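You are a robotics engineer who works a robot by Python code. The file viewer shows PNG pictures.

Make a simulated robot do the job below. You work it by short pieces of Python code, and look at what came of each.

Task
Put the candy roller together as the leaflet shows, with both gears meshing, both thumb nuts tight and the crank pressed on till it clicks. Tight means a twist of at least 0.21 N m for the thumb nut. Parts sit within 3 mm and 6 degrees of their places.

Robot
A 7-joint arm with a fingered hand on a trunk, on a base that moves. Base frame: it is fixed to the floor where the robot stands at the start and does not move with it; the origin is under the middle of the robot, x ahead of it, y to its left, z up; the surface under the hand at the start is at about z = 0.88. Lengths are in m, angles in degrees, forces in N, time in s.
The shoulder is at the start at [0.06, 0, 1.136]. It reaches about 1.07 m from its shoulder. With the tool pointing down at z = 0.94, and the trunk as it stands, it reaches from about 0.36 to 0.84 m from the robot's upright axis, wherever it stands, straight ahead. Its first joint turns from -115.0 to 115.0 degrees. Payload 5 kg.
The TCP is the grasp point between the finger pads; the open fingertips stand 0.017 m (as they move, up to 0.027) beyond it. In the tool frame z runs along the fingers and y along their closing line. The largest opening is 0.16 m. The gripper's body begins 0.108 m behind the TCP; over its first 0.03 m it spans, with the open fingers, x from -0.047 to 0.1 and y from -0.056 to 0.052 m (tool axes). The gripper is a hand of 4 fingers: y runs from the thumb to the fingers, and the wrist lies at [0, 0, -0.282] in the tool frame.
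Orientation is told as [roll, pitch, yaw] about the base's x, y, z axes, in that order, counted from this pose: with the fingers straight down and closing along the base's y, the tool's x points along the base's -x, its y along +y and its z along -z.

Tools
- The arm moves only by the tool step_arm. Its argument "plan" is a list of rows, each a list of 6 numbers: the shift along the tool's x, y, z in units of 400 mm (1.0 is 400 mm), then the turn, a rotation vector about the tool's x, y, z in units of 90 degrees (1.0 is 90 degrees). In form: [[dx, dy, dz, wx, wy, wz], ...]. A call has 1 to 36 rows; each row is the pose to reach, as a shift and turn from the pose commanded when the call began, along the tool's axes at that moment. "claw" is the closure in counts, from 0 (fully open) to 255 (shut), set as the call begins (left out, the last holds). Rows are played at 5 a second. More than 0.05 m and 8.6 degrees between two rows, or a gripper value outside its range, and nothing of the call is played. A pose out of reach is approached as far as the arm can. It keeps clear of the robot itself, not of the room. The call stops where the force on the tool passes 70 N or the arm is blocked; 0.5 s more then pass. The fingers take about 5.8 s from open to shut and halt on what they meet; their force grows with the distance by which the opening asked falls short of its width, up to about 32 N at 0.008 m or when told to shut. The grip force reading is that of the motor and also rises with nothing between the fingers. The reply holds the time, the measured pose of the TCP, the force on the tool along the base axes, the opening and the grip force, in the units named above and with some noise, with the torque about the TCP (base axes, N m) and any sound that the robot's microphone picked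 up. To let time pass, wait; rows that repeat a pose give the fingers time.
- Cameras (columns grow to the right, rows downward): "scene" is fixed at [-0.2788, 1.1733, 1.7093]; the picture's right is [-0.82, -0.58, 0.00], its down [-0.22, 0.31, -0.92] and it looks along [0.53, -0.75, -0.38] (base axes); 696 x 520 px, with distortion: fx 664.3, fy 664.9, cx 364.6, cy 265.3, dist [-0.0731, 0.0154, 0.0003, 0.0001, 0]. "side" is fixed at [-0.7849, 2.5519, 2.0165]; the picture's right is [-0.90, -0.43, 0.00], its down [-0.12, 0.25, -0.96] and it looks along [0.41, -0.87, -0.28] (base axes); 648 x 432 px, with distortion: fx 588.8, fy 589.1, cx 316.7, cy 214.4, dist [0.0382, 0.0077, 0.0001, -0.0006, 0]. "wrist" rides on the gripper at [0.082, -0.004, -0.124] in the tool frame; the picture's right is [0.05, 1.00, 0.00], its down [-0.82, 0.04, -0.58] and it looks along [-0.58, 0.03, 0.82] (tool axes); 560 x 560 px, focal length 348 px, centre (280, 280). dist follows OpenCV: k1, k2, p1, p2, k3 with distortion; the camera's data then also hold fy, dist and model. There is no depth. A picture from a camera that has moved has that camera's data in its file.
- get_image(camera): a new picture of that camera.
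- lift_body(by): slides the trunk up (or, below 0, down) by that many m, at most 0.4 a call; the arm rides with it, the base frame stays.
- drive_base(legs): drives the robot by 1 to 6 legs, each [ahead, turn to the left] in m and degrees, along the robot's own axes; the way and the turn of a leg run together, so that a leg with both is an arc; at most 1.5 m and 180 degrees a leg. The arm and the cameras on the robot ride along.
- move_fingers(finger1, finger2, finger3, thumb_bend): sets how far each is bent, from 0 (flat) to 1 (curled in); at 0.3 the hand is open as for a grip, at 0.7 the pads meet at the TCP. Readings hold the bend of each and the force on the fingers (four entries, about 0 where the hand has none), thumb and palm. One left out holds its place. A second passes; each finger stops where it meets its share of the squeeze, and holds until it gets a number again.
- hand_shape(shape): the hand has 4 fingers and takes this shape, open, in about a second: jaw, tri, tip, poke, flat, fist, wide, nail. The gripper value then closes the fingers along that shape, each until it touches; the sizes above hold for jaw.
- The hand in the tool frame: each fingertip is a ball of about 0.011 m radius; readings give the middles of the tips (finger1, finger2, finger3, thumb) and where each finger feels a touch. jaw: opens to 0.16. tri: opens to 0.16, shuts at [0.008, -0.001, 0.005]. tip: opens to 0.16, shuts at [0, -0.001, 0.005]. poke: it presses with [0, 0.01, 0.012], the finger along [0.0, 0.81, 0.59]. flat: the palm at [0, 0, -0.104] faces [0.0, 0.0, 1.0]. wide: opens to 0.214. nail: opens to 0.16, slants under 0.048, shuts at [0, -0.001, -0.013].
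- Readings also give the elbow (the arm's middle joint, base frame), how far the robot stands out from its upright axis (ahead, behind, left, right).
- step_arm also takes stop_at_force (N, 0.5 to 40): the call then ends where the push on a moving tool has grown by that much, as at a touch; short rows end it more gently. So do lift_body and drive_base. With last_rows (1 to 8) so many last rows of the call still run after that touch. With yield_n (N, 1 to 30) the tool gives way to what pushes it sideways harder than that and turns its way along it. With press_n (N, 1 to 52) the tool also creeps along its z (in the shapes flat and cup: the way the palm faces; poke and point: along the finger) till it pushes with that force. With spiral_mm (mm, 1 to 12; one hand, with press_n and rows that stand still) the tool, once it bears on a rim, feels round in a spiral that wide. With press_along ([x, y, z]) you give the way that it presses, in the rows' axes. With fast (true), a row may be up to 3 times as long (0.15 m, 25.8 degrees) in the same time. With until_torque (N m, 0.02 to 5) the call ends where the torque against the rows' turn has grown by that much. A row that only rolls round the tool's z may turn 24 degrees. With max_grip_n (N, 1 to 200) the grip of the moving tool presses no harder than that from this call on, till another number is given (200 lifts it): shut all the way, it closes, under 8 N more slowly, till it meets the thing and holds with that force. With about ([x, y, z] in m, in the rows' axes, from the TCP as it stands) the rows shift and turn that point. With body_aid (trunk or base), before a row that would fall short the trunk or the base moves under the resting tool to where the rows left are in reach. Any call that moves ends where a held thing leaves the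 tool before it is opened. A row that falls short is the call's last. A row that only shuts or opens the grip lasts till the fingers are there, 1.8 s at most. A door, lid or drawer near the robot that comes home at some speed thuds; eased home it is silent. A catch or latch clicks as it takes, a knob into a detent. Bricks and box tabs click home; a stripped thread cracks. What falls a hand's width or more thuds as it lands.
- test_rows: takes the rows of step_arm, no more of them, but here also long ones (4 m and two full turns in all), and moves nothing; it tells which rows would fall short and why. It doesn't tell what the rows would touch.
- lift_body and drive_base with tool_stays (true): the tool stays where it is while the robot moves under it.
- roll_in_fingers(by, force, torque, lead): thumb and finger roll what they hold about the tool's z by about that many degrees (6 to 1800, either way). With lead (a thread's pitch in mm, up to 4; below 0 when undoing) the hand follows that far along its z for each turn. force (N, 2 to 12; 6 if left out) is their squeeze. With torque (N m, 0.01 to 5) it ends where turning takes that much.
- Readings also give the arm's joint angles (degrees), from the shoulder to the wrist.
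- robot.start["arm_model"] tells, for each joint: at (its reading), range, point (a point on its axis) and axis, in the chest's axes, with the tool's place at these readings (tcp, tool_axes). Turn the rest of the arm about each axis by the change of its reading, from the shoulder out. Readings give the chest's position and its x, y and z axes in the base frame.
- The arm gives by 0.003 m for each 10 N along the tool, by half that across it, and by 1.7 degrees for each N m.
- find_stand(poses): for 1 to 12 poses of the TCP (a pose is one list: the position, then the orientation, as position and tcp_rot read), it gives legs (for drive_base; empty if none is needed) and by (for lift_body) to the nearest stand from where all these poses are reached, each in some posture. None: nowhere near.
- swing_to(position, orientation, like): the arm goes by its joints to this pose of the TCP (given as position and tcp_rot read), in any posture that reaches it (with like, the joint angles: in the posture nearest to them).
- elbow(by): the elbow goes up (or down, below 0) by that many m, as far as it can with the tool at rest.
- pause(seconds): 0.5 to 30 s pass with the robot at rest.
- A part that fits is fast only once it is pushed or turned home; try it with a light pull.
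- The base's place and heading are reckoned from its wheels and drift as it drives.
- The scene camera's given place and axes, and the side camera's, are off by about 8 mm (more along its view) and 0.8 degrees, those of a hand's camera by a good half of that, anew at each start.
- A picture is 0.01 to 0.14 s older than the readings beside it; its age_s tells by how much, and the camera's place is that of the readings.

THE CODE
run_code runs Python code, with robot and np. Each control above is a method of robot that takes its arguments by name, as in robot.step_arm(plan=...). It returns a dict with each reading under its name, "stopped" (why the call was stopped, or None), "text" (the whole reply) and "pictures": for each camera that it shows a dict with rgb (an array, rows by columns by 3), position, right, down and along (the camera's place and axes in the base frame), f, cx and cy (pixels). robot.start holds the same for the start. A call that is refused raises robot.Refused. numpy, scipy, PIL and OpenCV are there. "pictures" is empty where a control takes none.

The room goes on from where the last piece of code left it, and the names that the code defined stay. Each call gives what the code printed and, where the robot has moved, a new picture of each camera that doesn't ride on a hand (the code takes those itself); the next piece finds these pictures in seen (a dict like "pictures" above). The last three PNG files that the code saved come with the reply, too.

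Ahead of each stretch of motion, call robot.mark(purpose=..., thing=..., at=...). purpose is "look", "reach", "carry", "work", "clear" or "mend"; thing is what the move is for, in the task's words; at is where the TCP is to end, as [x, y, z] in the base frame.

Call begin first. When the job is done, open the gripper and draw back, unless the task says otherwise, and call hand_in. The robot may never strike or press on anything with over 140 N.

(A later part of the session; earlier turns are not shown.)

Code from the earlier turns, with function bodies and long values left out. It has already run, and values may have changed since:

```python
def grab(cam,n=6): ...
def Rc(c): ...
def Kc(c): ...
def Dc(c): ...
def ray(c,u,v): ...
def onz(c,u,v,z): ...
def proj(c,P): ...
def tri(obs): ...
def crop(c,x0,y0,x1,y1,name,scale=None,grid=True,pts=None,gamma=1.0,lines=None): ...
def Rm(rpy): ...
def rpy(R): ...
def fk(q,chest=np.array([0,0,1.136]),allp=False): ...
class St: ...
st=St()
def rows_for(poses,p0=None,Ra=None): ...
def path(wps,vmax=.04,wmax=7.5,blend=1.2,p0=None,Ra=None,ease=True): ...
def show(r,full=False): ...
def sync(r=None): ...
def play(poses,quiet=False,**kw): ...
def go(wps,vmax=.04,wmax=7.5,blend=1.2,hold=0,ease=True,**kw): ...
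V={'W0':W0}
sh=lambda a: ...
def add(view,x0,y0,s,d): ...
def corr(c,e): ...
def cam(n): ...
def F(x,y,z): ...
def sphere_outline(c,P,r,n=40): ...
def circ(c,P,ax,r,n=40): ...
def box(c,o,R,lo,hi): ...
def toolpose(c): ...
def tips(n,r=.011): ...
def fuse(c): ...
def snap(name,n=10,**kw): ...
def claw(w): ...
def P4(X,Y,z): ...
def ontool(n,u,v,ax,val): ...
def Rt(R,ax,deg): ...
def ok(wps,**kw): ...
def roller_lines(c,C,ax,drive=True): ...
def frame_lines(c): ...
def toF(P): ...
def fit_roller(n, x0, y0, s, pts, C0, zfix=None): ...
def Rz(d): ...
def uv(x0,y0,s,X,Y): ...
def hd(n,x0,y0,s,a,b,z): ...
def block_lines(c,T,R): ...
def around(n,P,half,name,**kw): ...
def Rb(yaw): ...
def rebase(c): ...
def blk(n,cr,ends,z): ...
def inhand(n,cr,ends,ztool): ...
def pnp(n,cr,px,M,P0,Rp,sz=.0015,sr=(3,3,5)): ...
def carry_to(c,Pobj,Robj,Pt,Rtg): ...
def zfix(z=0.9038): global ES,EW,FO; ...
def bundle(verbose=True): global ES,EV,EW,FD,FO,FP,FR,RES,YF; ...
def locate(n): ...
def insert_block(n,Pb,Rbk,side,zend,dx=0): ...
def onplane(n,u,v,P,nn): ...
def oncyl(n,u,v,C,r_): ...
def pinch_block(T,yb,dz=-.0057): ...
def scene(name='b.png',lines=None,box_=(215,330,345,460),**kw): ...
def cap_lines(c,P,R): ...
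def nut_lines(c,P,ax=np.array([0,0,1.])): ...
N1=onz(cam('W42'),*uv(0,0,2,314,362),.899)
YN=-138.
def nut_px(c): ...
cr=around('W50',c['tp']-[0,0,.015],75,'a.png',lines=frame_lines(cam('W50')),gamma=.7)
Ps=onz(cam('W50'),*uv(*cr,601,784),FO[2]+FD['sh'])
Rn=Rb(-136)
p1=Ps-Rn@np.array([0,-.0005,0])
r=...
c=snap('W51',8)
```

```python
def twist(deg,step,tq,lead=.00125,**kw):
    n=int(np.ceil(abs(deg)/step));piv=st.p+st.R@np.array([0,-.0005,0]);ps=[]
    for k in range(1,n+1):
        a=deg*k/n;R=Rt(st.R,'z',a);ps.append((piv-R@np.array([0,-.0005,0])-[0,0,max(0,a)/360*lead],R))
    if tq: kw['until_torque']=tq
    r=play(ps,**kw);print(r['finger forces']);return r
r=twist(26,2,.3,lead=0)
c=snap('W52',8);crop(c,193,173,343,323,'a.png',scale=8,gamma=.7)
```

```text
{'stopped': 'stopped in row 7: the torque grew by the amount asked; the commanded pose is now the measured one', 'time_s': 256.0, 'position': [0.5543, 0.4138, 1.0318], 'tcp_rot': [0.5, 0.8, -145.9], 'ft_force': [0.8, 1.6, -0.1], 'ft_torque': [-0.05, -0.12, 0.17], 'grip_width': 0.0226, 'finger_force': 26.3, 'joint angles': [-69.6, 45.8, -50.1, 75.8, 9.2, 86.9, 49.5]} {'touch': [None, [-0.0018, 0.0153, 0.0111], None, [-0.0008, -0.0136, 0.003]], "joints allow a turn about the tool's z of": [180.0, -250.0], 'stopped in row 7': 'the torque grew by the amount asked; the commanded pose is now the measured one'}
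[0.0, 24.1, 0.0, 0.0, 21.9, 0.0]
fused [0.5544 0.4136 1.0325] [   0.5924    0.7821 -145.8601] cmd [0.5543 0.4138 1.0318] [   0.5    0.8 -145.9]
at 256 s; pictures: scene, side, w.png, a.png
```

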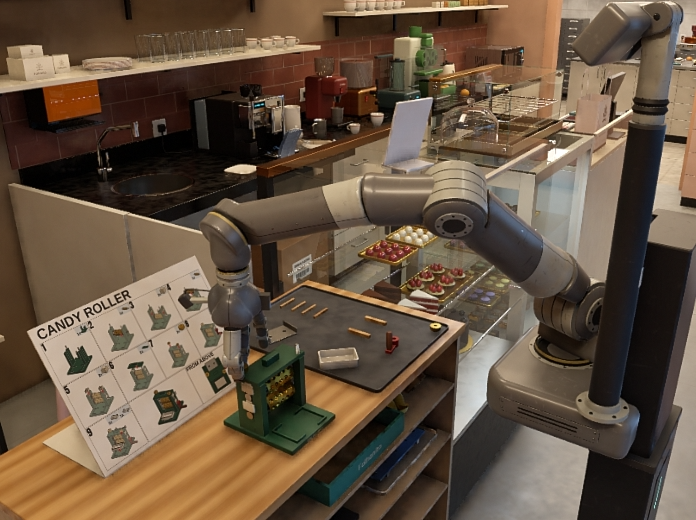

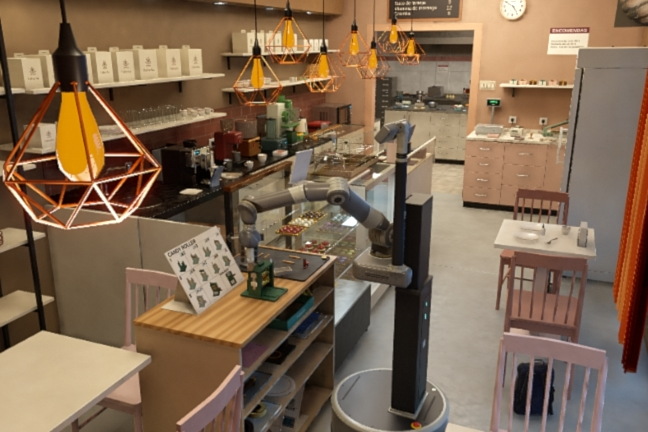

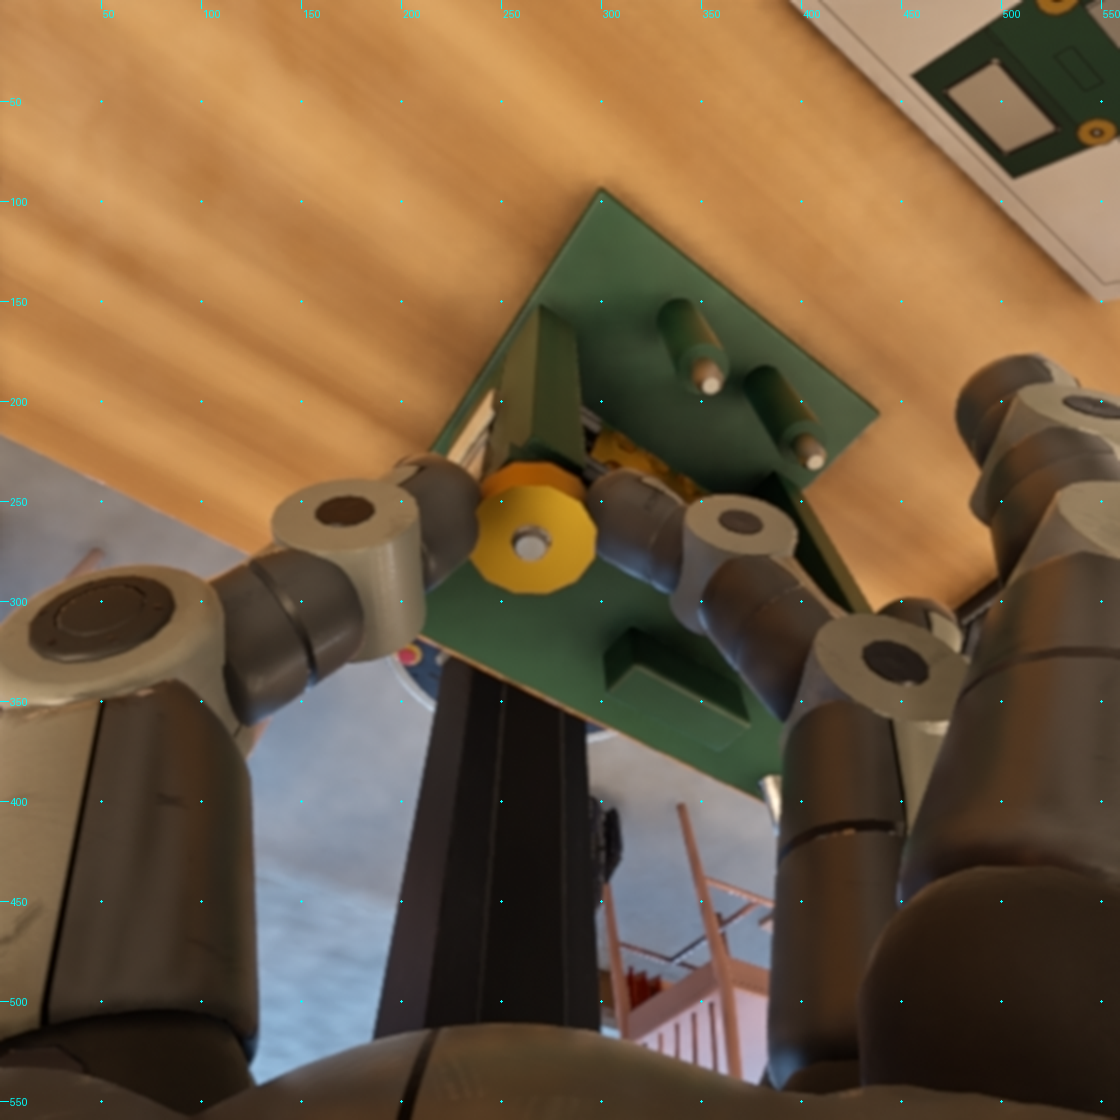

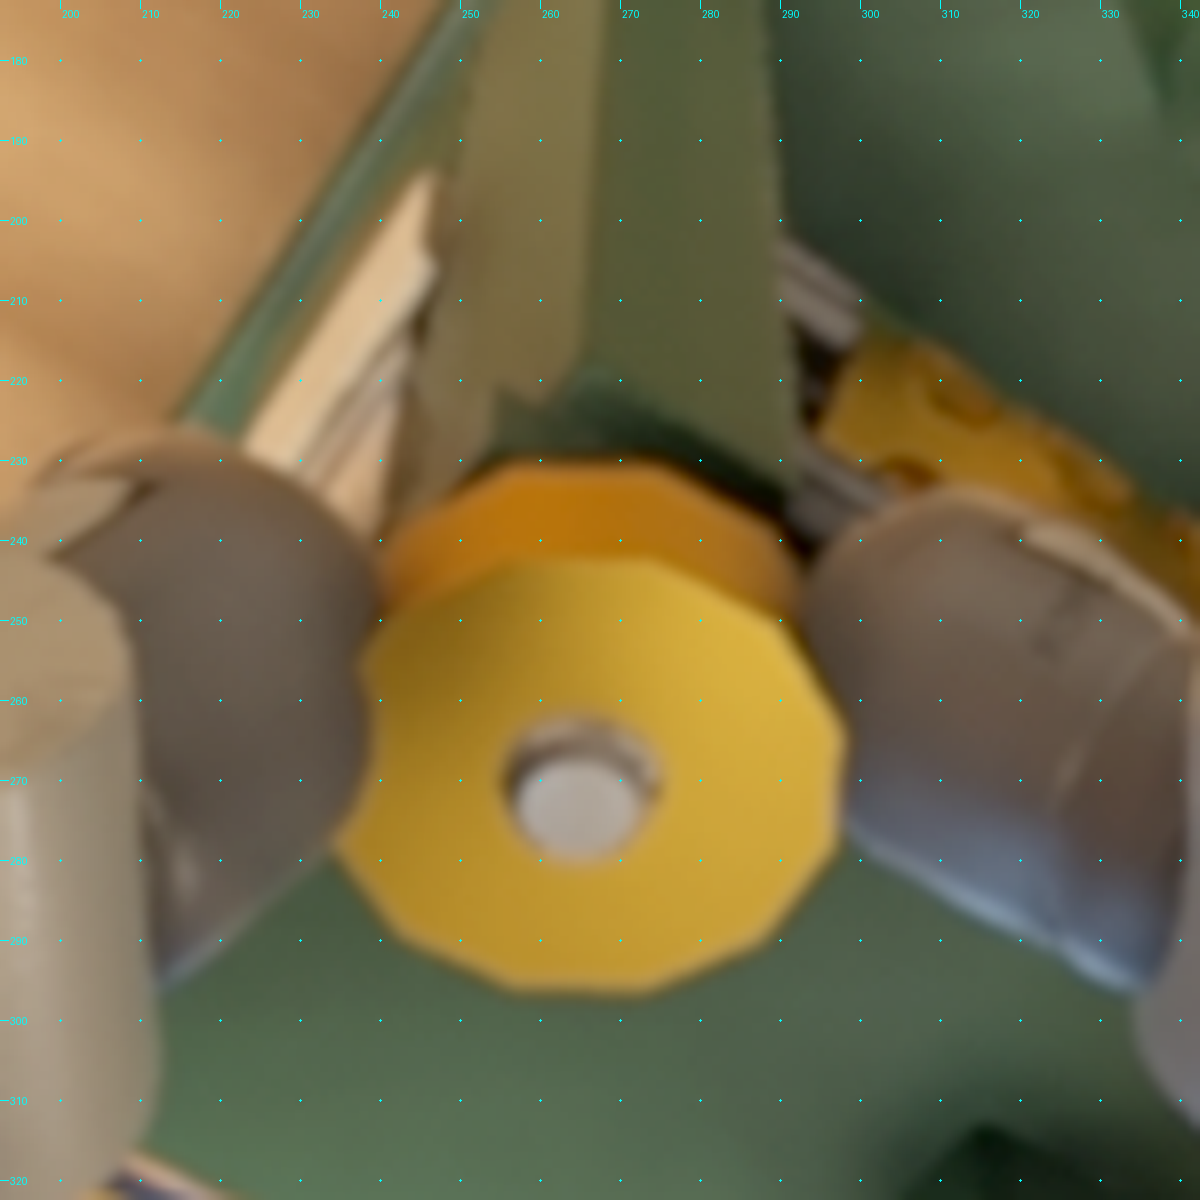

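```python
def nut_ang(n,cr,cen,vs):
    z=FO[2]+.141;q=[onz(cam(n),*uv(*cr,X,Y),z) for X,Y in vs];d=q[1]-q[0];return round(float(np.degrees(np.arctan2(d[1],d[0]))),1)
print(nut_ang('W50',(193,173,8),None,[(530,535),(690,963)]),nut_ang('W51',(193,173,8),None,[(545,505),(622,966)]),nut_ang('W52',(193,173,8),None,[(510,560),(655,997)]))
robot.mark(purpose='clear',thing='thumb nut',at=list(st.p+[0,0,.05]))
r=play([(st.p,st.R)]*3,claw=claw(.035))
robot.mark(purpose='reach',thing='thumb nut',at=list(N1))
wp=[(st.p+[0,0,.06],st.R),((.51,.15,1.08),Rb(-105)),((N1[0],N1[1]+.02,.99),Rb(-80)),(N1+[0,0,.04],Rb(-80))]
if ok(wp):
    r=go(wp,blend=1.2);print(r['elbow'])
    c=snap('W53');cr=around('W53',N1,100,'a.png',lines=nut_lines(cam('W53'),N1),gamma=.7)
s=scene(lines=lambda s:nut_lines(s,F(FD['sx'],FD['sy'],.141))[:1])
```

```text
-131.3 -125.8 -128.4
{'stopped': None, 'time_s': 258.2, 'position': [0.5546, 0.4119, 1.0333], 'tcp_rot': [0.3, 0.5, -146.2], 'ft_force': [0.0, -0.1, -0.5], 'ft_torque': [0.0, -0.01, -0.02], 'grip_width': 0.0345, 'finger_force': 0.0, 'joint angles': [-69.3, 45.9, -50.0, 75.6, 9.2, 87.5, 49.5]} {'mean force': [0.17, 0.53, -0.52], "joints allow a turn about the tool's z of": [180.0, -250.0]}
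every row is in reach
{'stopped': None, 'time_s': 262.8, 'position': [0.4459, -0.1711, 0.9415], 'tcp_rot': [-0.4, -0.3, -80.4], 'ft_force': [-0.8, 0.0, 0.0], 'ft_torque': [0.03, -0.04, 0.0], 'grip_width': 0.0345, 'finger_force': 0.0, 'joint angles': [-20.1, 22.7, -49.4, 125.1, 11.9, 49.8, -68.6]} {"joints allow a turn about the tool's z of": [340.0, -120.0]}
[0.2342, 0.0319, 1.4886]
fused [ 0.4454 -0.1711  0.9419] [ -0.4019  -0.2107 -80.4238] cmd [ 0.4496 -0.1685  0.939 ] [  0.   0. -80.]
a.png crop 179 117 6
at 263 s; pictures: scene, side, w.png, a.png, b.png
```

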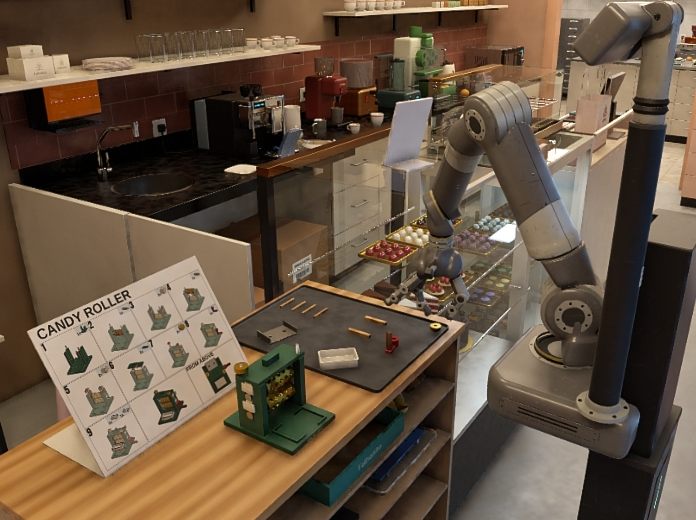

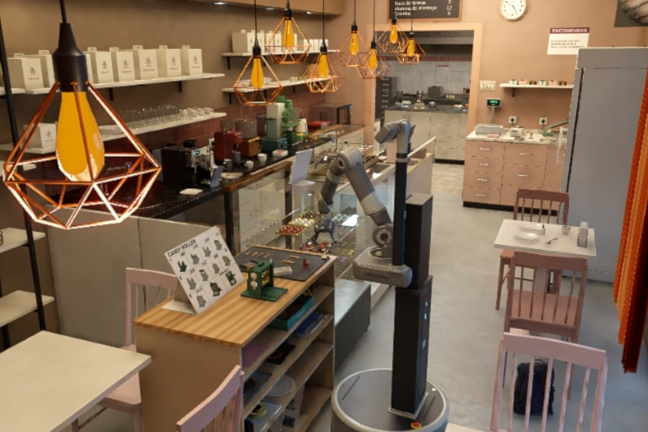

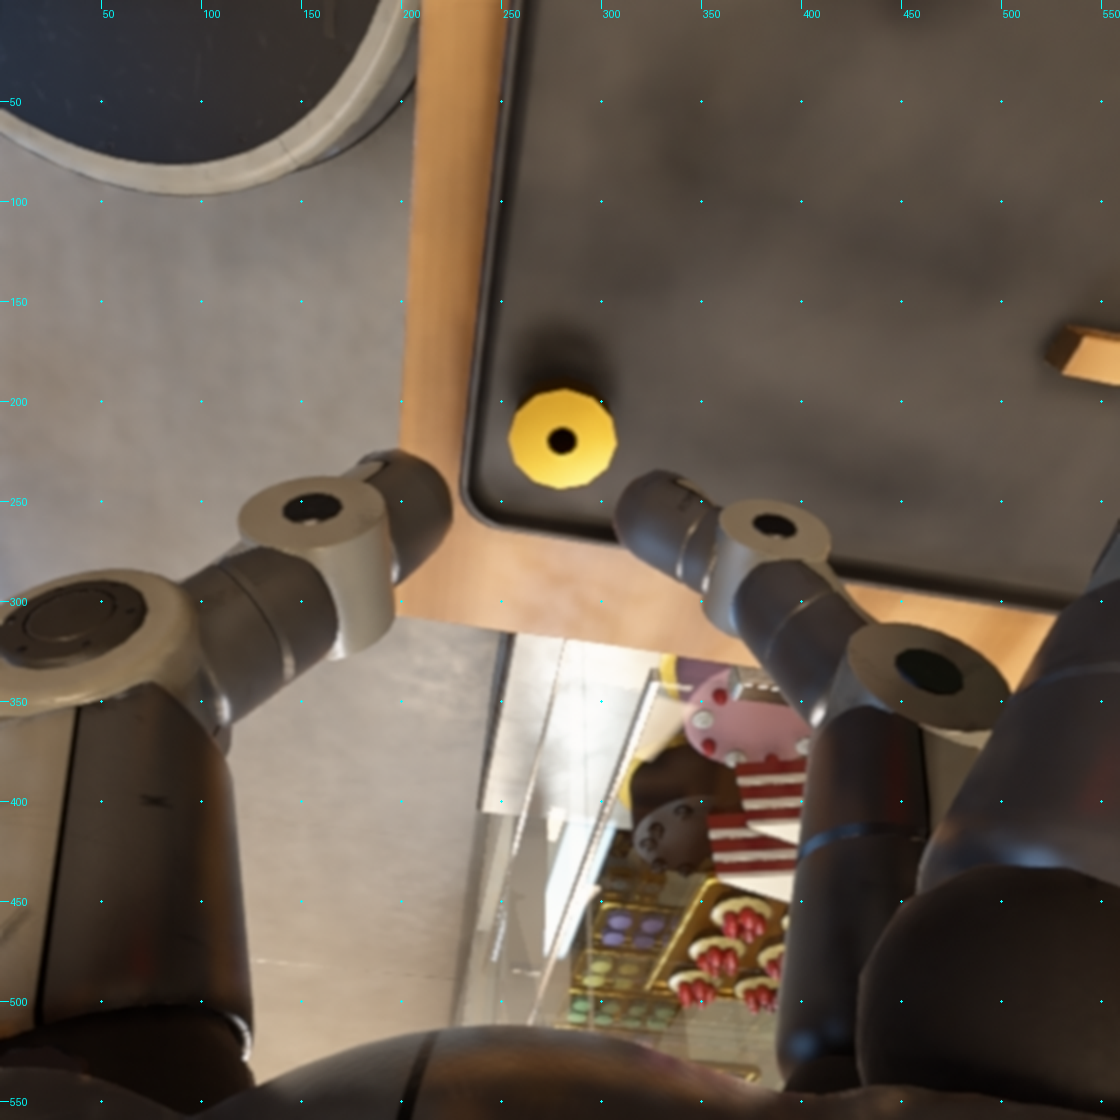

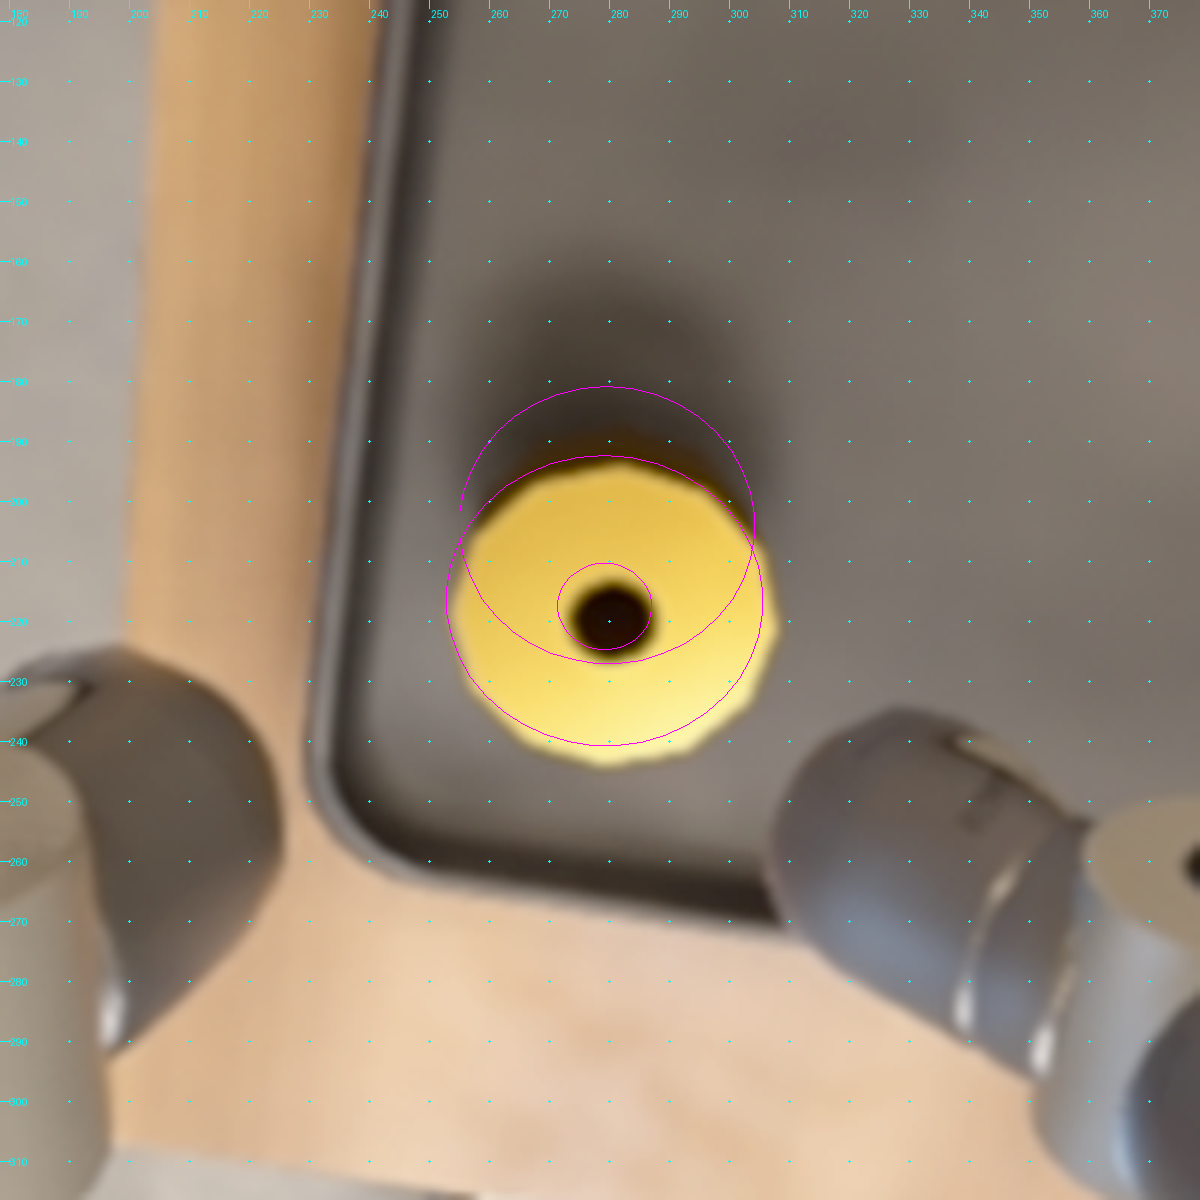

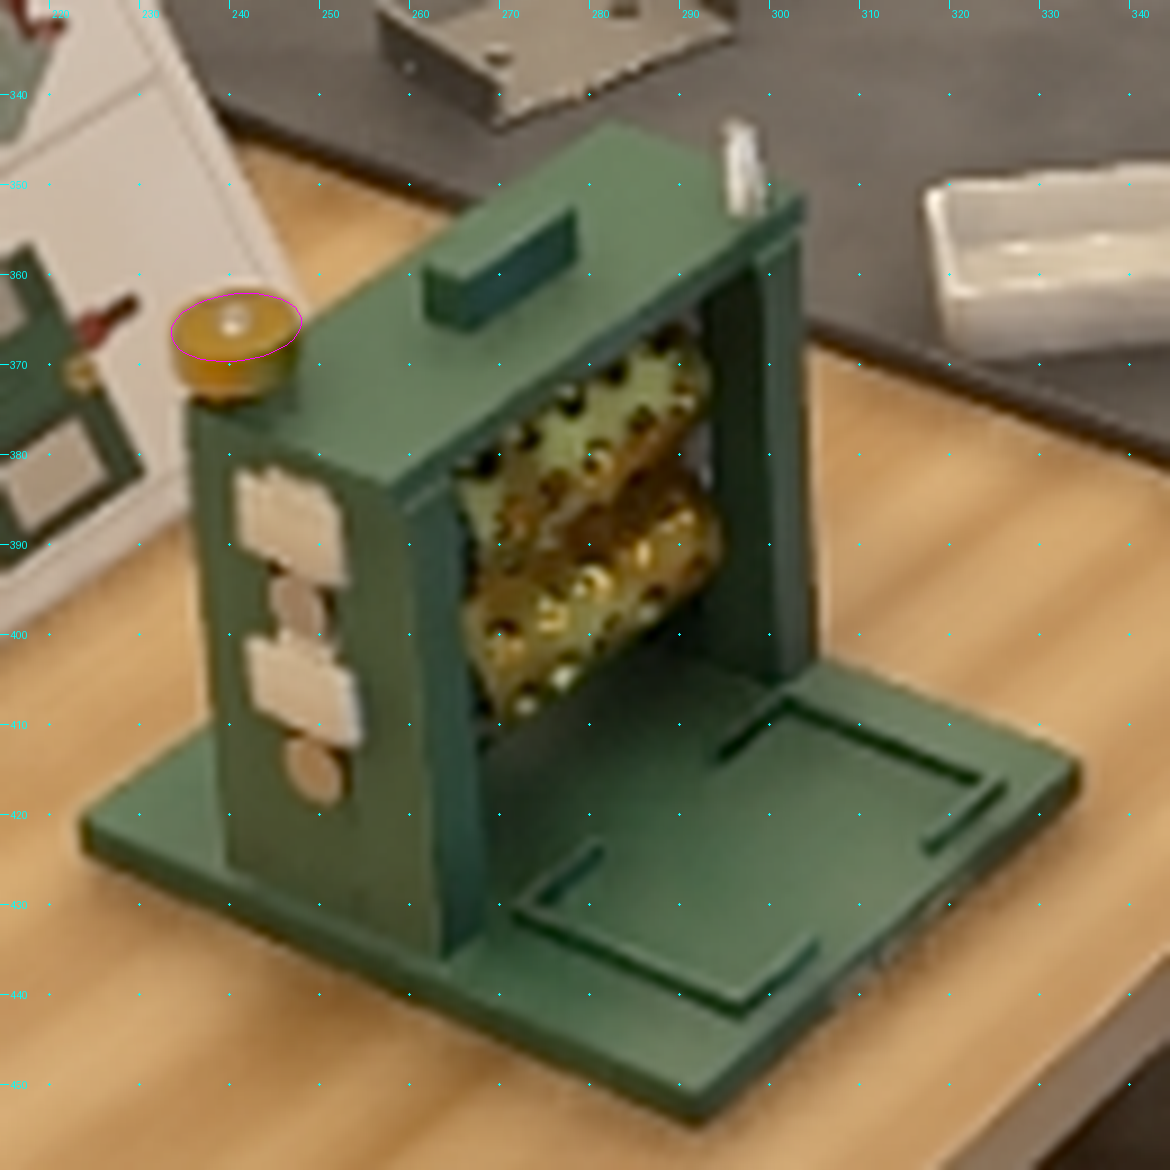

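```python
print(st.p, rpy(st.R))
print({k:v for k,v in st.r.items() if k not in('pictures','text')})
```

```text
[ 0.4496 -0.1685  0.939 ] [  0.   0. -80.]
{'stopped': None, 'time_s': 262.8, 'position': [0.4459, -0.1711, 0.9415], 'tcp_rot': [-0.4, -0.3, -80.4], 'ft_force': [-0.8, 0.0, 0.0], 'ft_torque': [0.03, -0.04, 0.0], 'grip_width': 0.0345, 'finger_force': 0.0, 'shape': 'tip', 'bend': [0.01, 0.61, 0.01, 0.61], 'finger forces': [0.0, 0.0, 0.1, 0.0, 0.1, 0.0], 'fingertips': [[0.029, 0.1237, -0.0144], [0.0001, 0.0275, 0.0053], [-0.0303, 0.1246, -0.0141], [0.0006, -0.031, 0.0044]], 'joint angles': [-20.1, 22.7, -49.4, 125.1, 11.9, 49.8, -68.6], 'elbow': [0.2342, 0.0319, 1.4886], "joints allow a turn about the tool's z of": [340.0, -120.0], 'trunk travel left (down, up)': [-0.75, 0.24], 'robot x, y, heading': [-0.0013, -0.001, -0.3], 'stands out': [0.589, 0.302, 0.345, 0.345], 'chest position': [0.0004, -0.0012, 1.1422], 'chest axes': [[1.0, 0.0, 0.0], [0.0, 1.0, 0.0], [0.0, 0.0, 1.0]]}
at 263 s; pictures: none, as the robot has not moved
```

```python
c=snap('W54');rebase(c)
print(N1)
cr=around('W54',N1,100,'a.png',lines=tips('W54')+nut_lines(cam('W54'),np.array([N1[0],N1[1],.899])))
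print(onz(cam('W53'),*uv(179,117,6,612,621),.899))
```

```text
fused [ 0.4454 -0.1711  0.9419] [ -0.4019  -0.2107 -80.4238] cmd [ 0.4496 -0.1685  0.939 ] [  0.   0. -80.]
[ 0.4496 -0.1685  0.899 ]
a.png crop 179 117 6
[ 0.4505 -0.1696  0.899 ]
at 263 s; pictures: w.png, a.png
```

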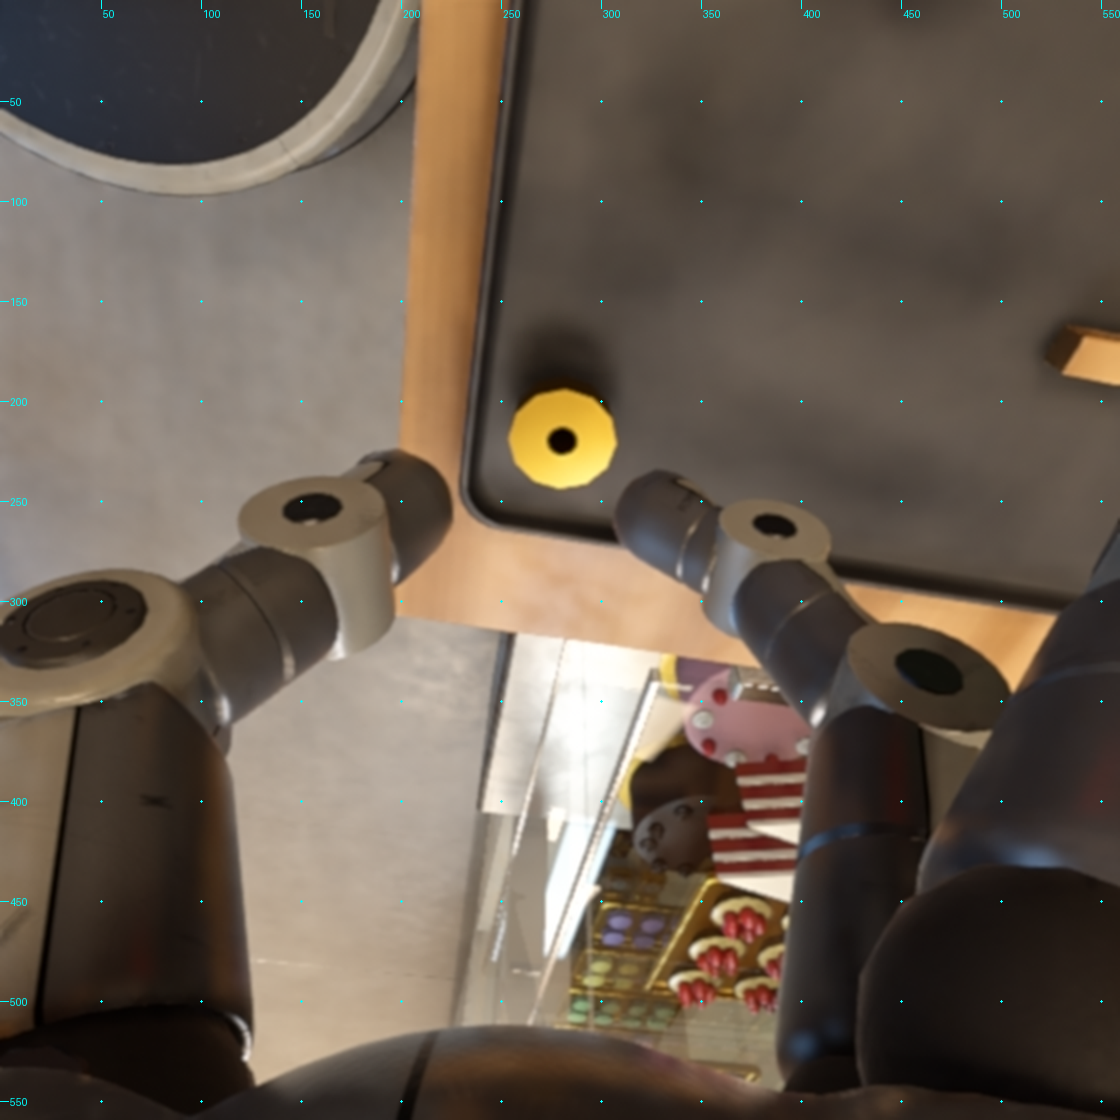

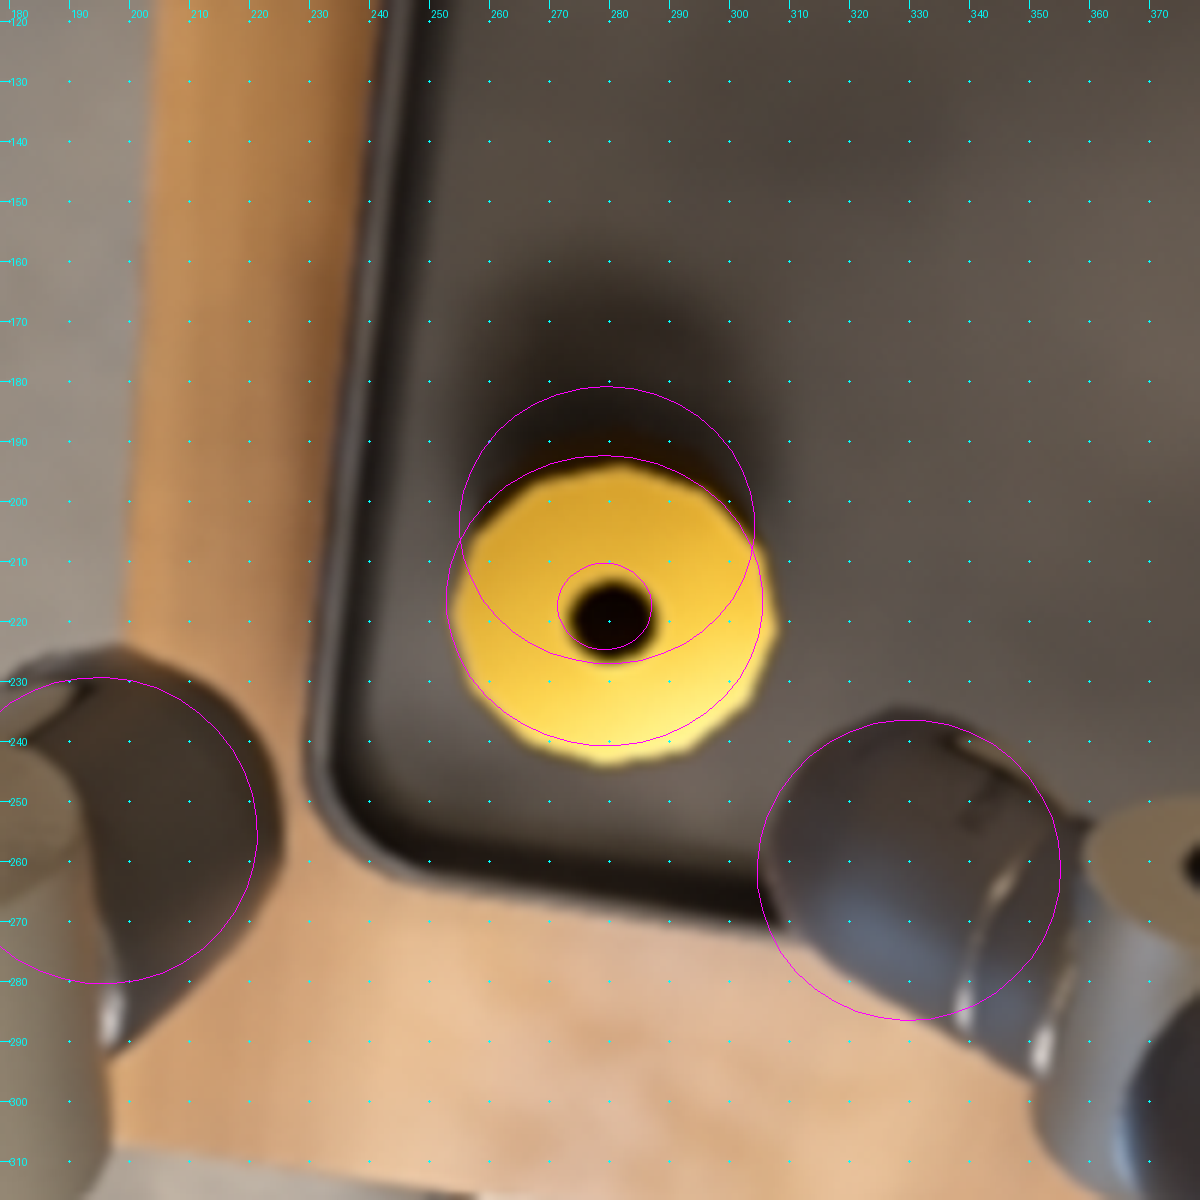

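```python
N1=np.array([.4505,-.1696,.899]);R=Rm([0,0,-80]);ty=R[:,1]
a=np.r_[N1[:2]+ty[:2]*.002,.9135];b=np.r_[N1[:2]+ty[:2]*.032,.9135]
robot.mark(purpose='reach',thing='thumb nut',at=b.tolist())
r=go([(a+[0,0,.012],R),(a,R),(b,R)],vmax=.005,blend=.4,stop_at_force=2.5)
c=snap('W55')
cr=around('W55',b-[0,0,.015],100,'a.png',lines=tips('W55'))
```

```text
{'stopped': None, 'time_s': 265.9, 'position': [0.4828, -0.1603, 0.9128], 'tcp_rot': [-0.1, -0.1, -79.9], 'ft_force': [-0.5, -0.1, 0.1], 'ft_torque': [0.01, 0.05, -0.03], 'grip_width': 0.0357, 'finger_force': 0.1, 'joint angles': [-16.6, 29.0, -43.7, 120.6, 17.4, 48.6, -69.6]} {'touch': [None, None, None, [-0.0009, -0.0235, 0.0142]], "joints allow a turn about the tool's z of": [330.0, -160.0]}
fused [ 0.4822 -0.1609  0.9133] [ -0.0605  -0.0432 -79.8661] cmd [ 0.482  -0.164   0.9135] [  0.   0. -80.]
a.png crop 166 153 6
at 266 s; pictures: scene, side, w.png, a.png
```

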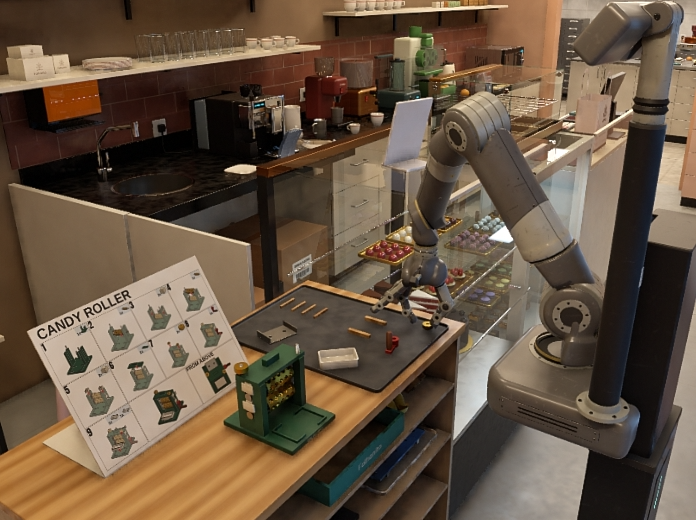

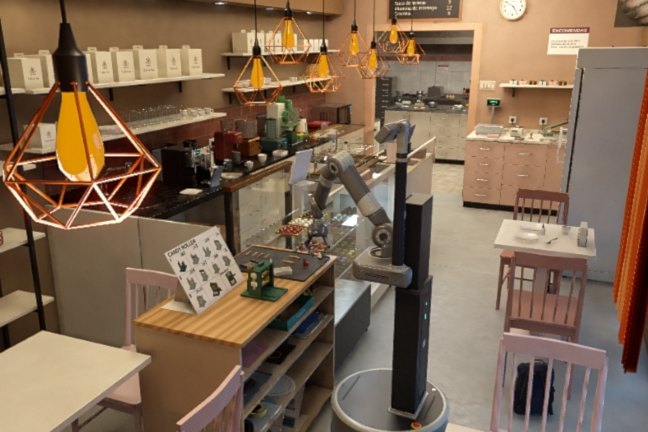

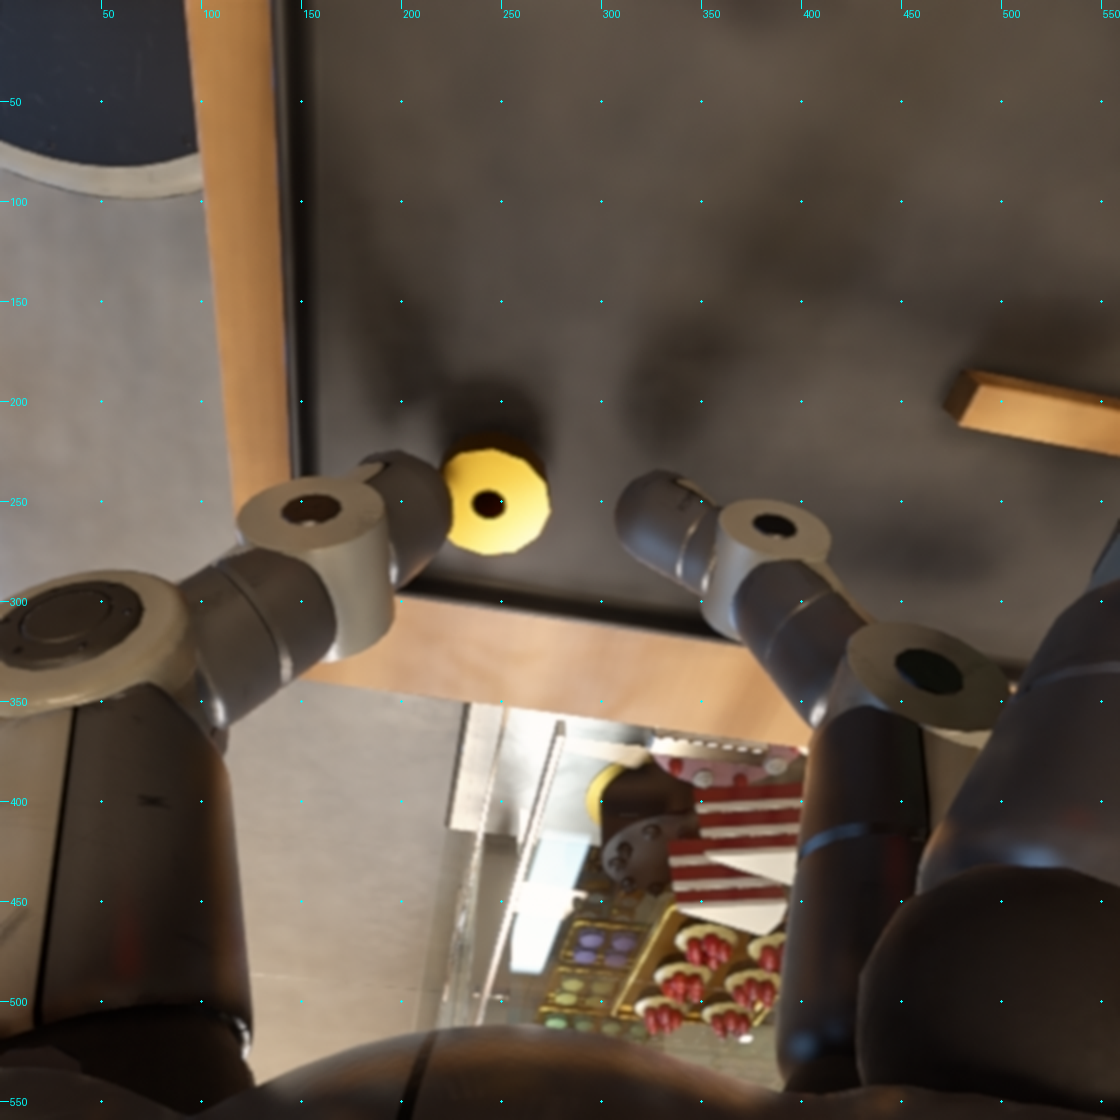

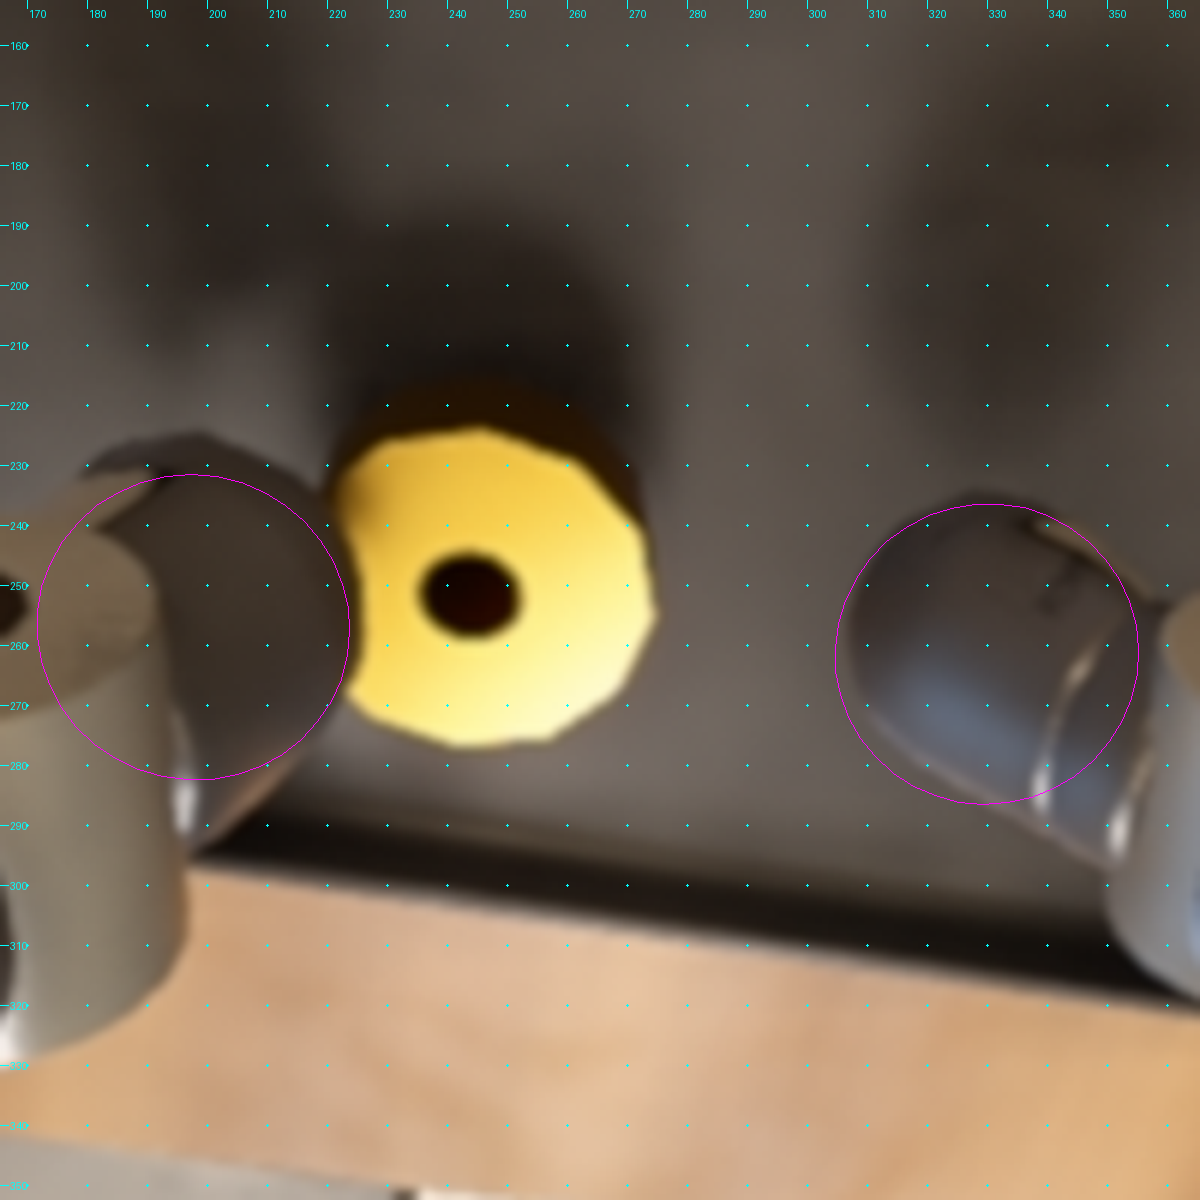

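```python
c=V['W55'];k=cam('W55')
N=onz(k,*uv(*cr,470,594),.899);print(N,c['tR'].T@(N-c['tp']))
print([onz(k,u/2,v/2,.893) for u,v in[(283,200),(293,440)]],[onz(k,u/2,v/2,.8825) for u,v in[(310,200),(320,440)]])
print(c['r']['fingertips'])
```

```text
[ 0.4717 -0.1652  0.899 ] [-0.0024 -0.0111  0.0143]
[array([ 0.4234, -0.113 ,  0.893 ]), array([ 0.4258, -0.1628,  0.893 ])] [array([ 0.4253, -0.1141,  0.8825]), array([ 0.4291, -0.1673,  0.8825])]
[[0.029, 0.1237, -0.0144], [0.0001, 0.0275, 0.0053], [-0.0303, 0.1246, -0.0141], [-0.0004, -0.03, 0.0044]]
at 266 s; pictures: none, as the robot has not moved
```

```python
rebase(V['W55']);N1=N
a=np.r_[N1[:2]+ty[:2]*.0035,.9105];b=np.r_[N1[:2]+ty[:2]*.0035,.9030]
robot.mark(purpose='reach',thing='thumb nut',at=b.tolist())
r=go([(a,R),(b,R)],vmax=.003,blend=.4,stop_at_force=2.5)
c=snap('W56');print(r['finger forces'])
cr=around('W56',b-[0,0,.005],100,'a.png',lines=tips('W56'))
```

```text
{'stopped': None, 'time_s': 267.6, 'position': [0.4742, -0.1656, 0.9016], 'tcp_rot': [-0.1, -0.1, -79.9], 'ft_force': [0.2, 0.2, 0.5], 'ft_torque': [0.01, -0.01, 0.01], 'grip_width': 0.035, 'finger_force': 0.1, 'joint angles': [-15.2, 29.4, -42.8, 121.8, 19.0, 46.6, -70.8]} {'touch': [None, [0.0, 0.0262, 0.0193], None, None], "joints allow a turn about the tool's z of": [330.0, -170.0]}
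fused [ 0.4742 -0.165   0.9015] [ -0.02    -0.047  -79.8939] cmd [ 0.4752 -0.1646  0.903 ] [  0.   0. -80.]
[0.0, 0.5, 0.1, 0.0, 0.0, 0.1]
a.png crop 169 160 6
at 268 s; pictures: scene, side, w.png, a.png
```

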